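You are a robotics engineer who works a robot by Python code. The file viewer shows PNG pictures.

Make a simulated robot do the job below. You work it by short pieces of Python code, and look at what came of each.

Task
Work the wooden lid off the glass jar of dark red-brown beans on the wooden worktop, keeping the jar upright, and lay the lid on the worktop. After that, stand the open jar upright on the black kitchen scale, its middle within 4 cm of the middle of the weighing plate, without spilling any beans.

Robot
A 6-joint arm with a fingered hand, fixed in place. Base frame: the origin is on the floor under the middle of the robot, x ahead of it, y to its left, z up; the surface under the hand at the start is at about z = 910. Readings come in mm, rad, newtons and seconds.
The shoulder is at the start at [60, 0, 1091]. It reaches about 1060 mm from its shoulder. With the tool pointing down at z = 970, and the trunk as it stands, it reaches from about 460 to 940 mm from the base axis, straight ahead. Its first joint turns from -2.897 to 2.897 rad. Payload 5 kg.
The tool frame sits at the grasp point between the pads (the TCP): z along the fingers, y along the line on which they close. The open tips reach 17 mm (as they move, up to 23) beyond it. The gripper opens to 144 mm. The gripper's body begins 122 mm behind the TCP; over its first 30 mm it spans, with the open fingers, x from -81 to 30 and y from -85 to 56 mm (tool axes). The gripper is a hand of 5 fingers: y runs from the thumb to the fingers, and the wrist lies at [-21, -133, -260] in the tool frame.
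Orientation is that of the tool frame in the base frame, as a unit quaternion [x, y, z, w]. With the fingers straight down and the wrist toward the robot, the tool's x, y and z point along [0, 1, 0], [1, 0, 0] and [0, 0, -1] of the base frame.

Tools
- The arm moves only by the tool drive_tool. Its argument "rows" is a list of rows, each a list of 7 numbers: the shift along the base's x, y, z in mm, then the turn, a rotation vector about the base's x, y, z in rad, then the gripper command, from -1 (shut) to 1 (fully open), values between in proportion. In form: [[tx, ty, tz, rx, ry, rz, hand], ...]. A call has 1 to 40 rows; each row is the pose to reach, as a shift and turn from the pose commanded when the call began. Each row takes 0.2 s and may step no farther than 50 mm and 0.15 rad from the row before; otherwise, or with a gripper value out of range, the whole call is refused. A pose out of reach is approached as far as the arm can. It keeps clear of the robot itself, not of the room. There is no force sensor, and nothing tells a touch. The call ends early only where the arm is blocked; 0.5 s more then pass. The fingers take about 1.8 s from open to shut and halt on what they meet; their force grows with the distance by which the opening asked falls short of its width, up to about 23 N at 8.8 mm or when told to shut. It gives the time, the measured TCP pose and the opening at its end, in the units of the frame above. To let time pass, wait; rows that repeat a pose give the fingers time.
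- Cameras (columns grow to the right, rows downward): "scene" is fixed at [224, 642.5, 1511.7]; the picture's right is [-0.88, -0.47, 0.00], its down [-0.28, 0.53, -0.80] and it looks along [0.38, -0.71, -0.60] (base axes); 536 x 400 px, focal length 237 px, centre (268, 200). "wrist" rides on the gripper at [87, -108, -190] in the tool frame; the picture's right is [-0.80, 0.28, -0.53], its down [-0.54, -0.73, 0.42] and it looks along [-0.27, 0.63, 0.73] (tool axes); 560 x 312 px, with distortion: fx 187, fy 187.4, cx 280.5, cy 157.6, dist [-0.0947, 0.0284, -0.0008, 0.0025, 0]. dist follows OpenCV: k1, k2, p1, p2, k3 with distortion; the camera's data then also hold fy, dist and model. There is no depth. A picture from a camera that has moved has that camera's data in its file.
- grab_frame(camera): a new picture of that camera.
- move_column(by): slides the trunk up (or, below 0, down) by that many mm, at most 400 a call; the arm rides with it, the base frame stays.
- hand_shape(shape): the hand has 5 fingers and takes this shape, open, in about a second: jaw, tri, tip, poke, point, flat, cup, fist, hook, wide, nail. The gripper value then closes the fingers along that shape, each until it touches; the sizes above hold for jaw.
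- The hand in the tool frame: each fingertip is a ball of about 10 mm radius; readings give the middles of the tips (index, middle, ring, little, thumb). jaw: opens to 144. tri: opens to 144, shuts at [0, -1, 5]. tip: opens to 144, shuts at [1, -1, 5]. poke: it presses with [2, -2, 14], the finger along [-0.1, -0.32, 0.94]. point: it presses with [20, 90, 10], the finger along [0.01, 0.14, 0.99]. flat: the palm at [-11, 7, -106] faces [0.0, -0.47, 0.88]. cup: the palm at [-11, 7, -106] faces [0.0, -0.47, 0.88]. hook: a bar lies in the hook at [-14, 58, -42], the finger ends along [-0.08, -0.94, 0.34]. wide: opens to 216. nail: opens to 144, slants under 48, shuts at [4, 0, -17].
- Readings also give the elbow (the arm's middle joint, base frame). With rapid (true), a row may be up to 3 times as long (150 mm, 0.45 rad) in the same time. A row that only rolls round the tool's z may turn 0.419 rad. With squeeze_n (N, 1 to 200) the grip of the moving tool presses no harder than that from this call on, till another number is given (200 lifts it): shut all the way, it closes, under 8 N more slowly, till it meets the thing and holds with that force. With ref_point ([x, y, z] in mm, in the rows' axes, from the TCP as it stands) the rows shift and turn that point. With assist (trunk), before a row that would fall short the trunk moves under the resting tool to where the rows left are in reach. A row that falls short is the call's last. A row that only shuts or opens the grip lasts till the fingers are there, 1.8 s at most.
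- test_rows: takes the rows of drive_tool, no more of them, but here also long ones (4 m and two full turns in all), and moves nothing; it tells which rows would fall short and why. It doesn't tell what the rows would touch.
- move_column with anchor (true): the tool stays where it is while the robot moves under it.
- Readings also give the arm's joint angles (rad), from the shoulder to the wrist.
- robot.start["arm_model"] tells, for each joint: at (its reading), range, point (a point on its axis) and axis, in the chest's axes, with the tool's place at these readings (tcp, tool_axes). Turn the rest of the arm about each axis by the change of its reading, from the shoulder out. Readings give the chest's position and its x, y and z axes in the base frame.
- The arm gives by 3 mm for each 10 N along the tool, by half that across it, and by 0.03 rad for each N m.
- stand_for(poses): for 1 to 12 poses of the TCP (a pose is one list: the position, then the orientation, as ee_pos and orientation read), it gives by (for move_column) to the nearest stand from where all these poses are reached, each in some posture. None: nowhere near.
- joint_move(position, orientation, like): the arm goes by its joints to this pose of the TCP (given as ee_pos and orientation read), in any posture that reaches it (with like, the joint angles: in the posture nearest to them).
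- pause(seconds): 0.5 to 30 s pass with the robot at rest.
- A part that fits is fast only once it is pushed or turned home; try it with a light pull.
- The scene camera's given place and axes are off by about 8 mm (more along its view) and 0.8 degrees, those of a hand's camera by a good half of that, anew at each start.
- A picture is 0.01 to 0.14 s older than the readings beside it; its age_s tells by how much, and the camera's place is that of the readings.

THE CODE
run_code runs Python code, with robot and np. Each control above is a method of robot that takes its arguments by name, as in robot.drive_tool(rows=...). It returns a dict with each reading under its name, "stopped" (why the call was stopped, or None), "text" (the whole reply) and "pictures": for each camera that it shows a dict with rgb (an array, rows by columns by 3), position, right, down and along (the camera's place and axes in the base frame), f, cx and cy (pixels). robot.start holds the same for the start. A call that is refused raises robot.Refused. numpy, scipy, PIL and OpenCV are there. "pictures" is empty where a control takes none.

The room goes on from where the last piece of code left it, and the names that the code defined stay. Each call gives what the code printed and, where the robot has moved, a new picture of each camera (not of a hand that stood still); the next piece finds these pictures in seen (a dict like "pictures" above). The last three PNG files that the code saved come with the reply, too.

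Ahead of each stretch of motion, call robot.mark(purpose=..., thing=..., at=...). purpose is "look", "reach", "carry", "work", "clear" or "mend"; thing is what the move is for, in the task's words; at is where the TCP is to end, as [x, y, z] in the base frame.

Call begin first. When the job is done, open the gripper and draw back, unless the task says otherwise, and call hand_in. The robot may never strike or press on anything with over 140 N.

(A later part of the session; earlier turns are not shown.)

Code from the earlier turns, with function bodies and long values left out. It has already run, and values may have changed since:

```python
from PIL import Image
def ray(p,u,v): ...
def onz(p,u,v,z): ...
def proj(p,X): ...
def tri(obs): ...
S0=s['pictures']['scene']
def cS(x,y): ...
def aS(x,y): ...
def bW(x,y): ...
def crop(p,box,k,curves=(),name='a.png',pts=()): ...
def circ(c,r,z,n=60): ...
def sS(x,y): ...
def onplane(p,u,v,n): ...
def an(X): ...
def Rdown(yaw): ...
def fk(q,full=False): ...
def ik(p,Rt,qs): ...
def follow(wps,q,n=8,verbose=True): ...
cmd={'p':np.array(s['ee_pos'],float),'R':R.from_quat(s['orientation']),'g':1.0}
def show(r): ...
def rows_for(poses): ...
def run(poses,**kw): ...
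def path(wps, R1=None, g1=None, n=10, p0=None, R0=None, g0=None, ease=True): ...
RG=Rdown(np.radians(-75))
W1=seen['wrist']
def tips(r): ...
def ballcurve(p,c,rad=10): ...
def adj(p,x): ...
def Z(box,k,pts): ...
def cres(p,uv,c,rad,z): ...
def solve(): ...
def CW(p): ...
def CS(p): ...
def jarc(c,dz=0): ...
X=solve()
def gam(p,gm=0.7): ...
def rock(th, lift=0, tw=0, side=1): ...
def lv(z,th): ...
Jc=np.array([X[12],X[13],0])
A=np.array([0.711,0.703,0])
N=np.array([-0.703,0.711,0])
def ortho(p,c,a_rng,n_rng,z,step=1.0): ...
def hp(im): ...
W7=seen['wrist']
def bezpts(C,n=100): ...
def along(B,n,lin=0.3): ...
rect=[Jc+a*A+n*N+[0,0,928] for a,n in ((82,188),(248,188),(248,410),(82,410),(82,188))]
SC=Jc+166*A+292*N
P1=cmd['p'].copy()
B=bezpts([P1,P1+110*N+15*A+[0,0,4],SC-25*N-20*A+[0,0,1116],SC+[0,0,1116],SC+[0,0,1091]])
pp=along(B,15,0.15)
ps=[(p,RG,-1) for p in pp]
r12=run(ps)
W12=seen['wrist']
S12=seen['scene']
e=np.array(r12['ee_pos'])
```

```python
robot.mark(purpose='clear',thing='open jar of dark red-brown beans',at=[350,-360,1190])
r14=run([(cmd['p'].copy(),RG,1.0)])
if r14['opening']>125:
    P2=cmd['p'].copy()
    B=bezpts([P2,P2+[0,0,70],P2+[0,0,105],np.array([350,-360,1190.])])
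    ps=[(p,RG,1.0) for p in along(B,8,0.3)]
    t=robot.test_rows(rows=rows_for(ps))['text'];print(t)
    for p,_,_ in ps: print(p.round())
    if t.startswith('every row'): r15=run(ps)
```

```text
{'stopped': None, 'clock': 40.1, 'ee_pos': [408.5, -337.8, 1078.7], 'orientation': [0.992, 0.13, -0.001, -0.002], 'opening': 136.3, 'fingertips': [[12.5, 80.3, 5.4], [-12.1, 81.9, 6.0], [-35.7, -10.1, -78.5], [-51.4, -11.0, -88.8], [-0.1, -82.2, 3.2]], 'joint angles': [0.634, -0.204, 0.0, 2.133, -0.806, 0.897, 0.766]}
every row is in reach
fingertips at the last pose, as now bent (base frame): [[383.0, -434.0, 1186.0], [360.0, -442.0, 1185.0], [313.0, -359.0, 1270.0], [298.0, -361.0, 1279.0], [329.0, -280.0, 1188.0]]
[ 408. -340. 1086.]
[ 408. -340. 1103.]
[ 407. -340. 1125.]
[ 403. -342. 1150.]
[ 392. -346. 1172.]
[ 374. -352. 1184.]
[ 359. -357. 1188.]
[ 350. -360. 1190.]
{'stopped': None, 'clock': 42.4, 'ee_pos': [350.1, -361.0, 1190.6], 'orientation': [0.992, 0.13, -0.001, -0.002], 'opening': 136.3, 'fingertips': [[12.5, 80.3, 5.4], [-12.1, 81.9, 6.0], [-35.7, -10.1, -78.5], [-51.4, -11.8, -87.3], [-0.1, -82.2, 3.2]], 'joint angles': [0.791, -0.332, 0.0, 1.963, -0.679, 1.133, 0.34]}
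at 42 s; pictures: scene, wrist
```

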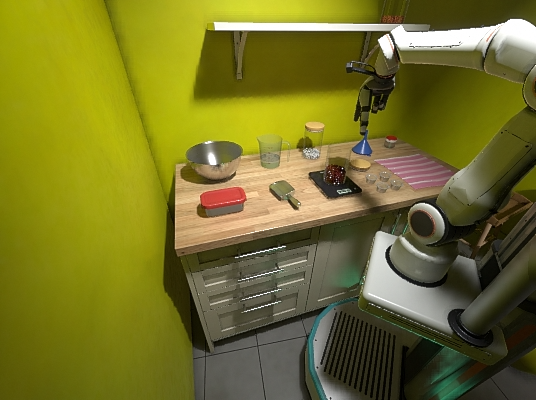

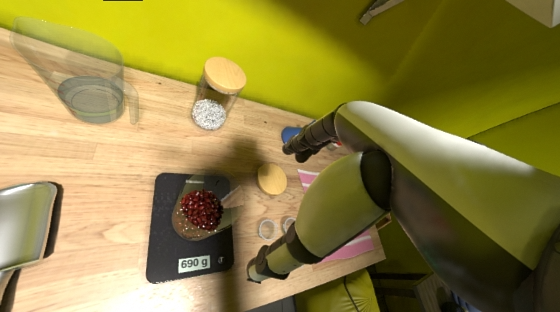

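```python
W15=seen['wrist'];S15=seen['scene']
crop(gam(CW(W15)),(135,150,305,295),8,[circ(SC,47.5,927),circ(SC,47.5,1092),circ(Jc+167*A+301*N,3,927)],'a.png')
Image.fromarray(np.vstack([w['rgb'][110:230,175:440] for w in (S0,S15)])).resize((1325,1200),Image.LANCZOS).save('b.png')
Image.fromarray(ortho(CW(W15),Jc,(50,280),(160,440),927,0.4)).save('c.png')
```

```text
at 42 s; pictures: a.png, b.png, c.png
```

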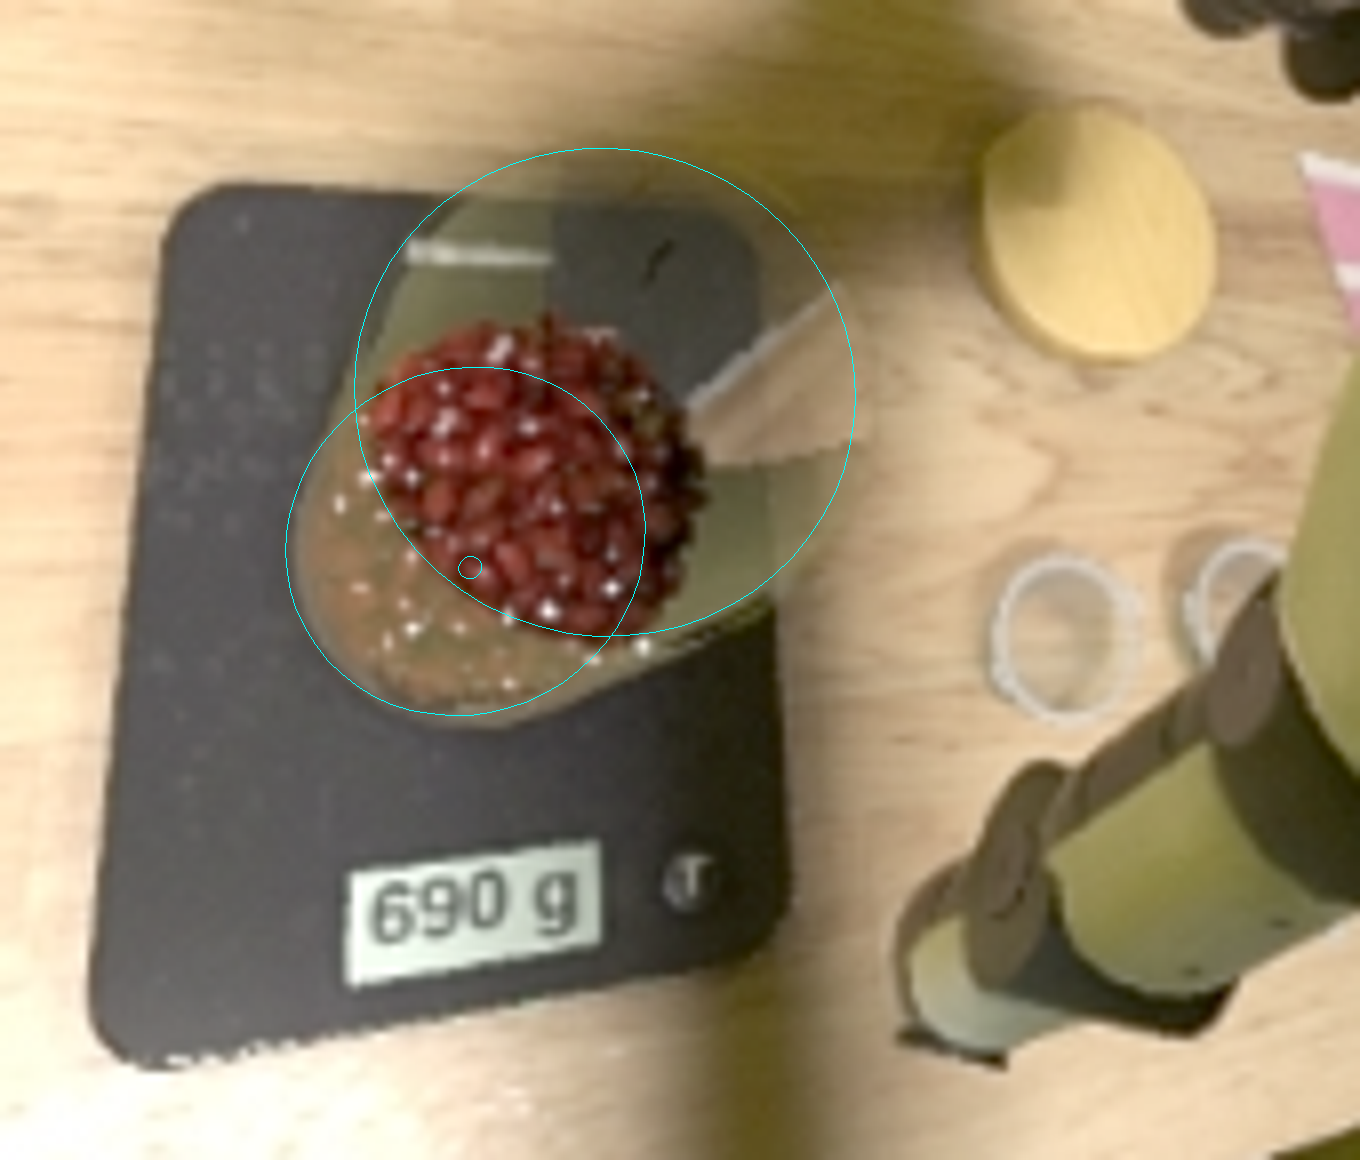

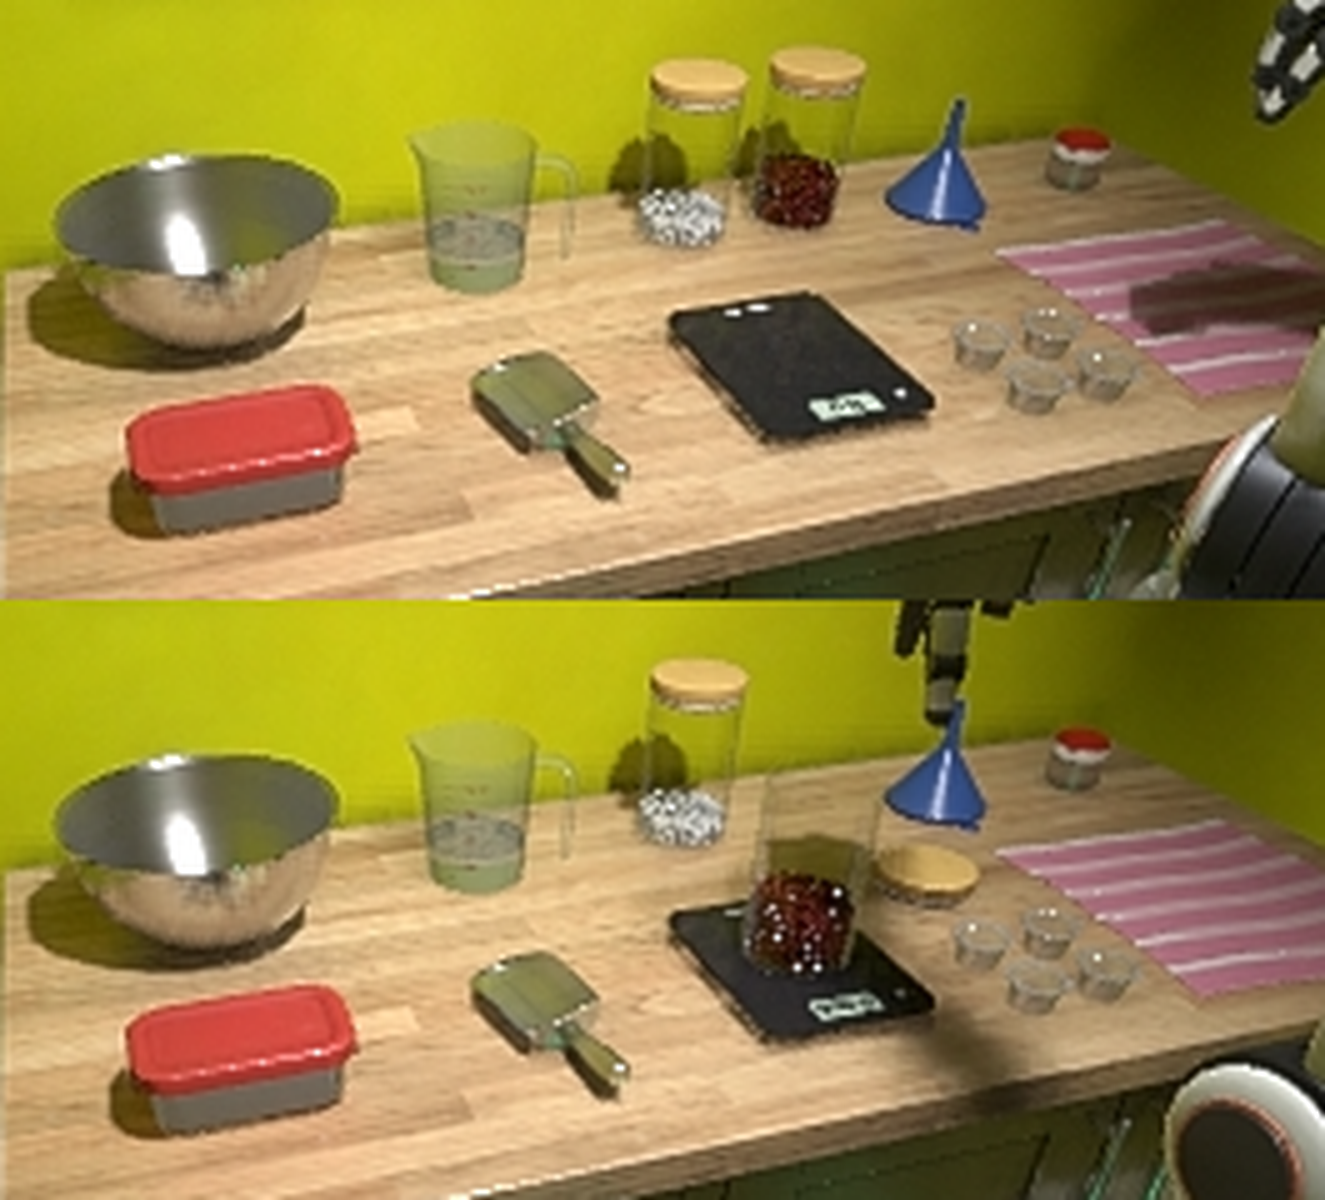

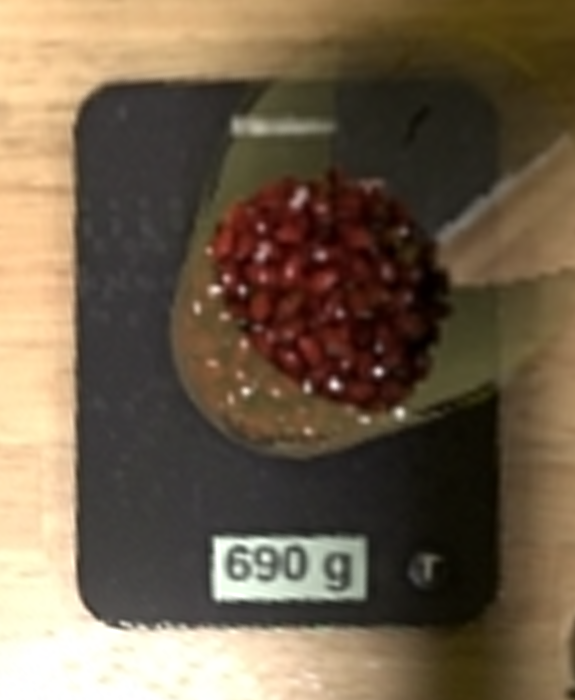

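Request:
hand_in()

```text
Handed in.
```

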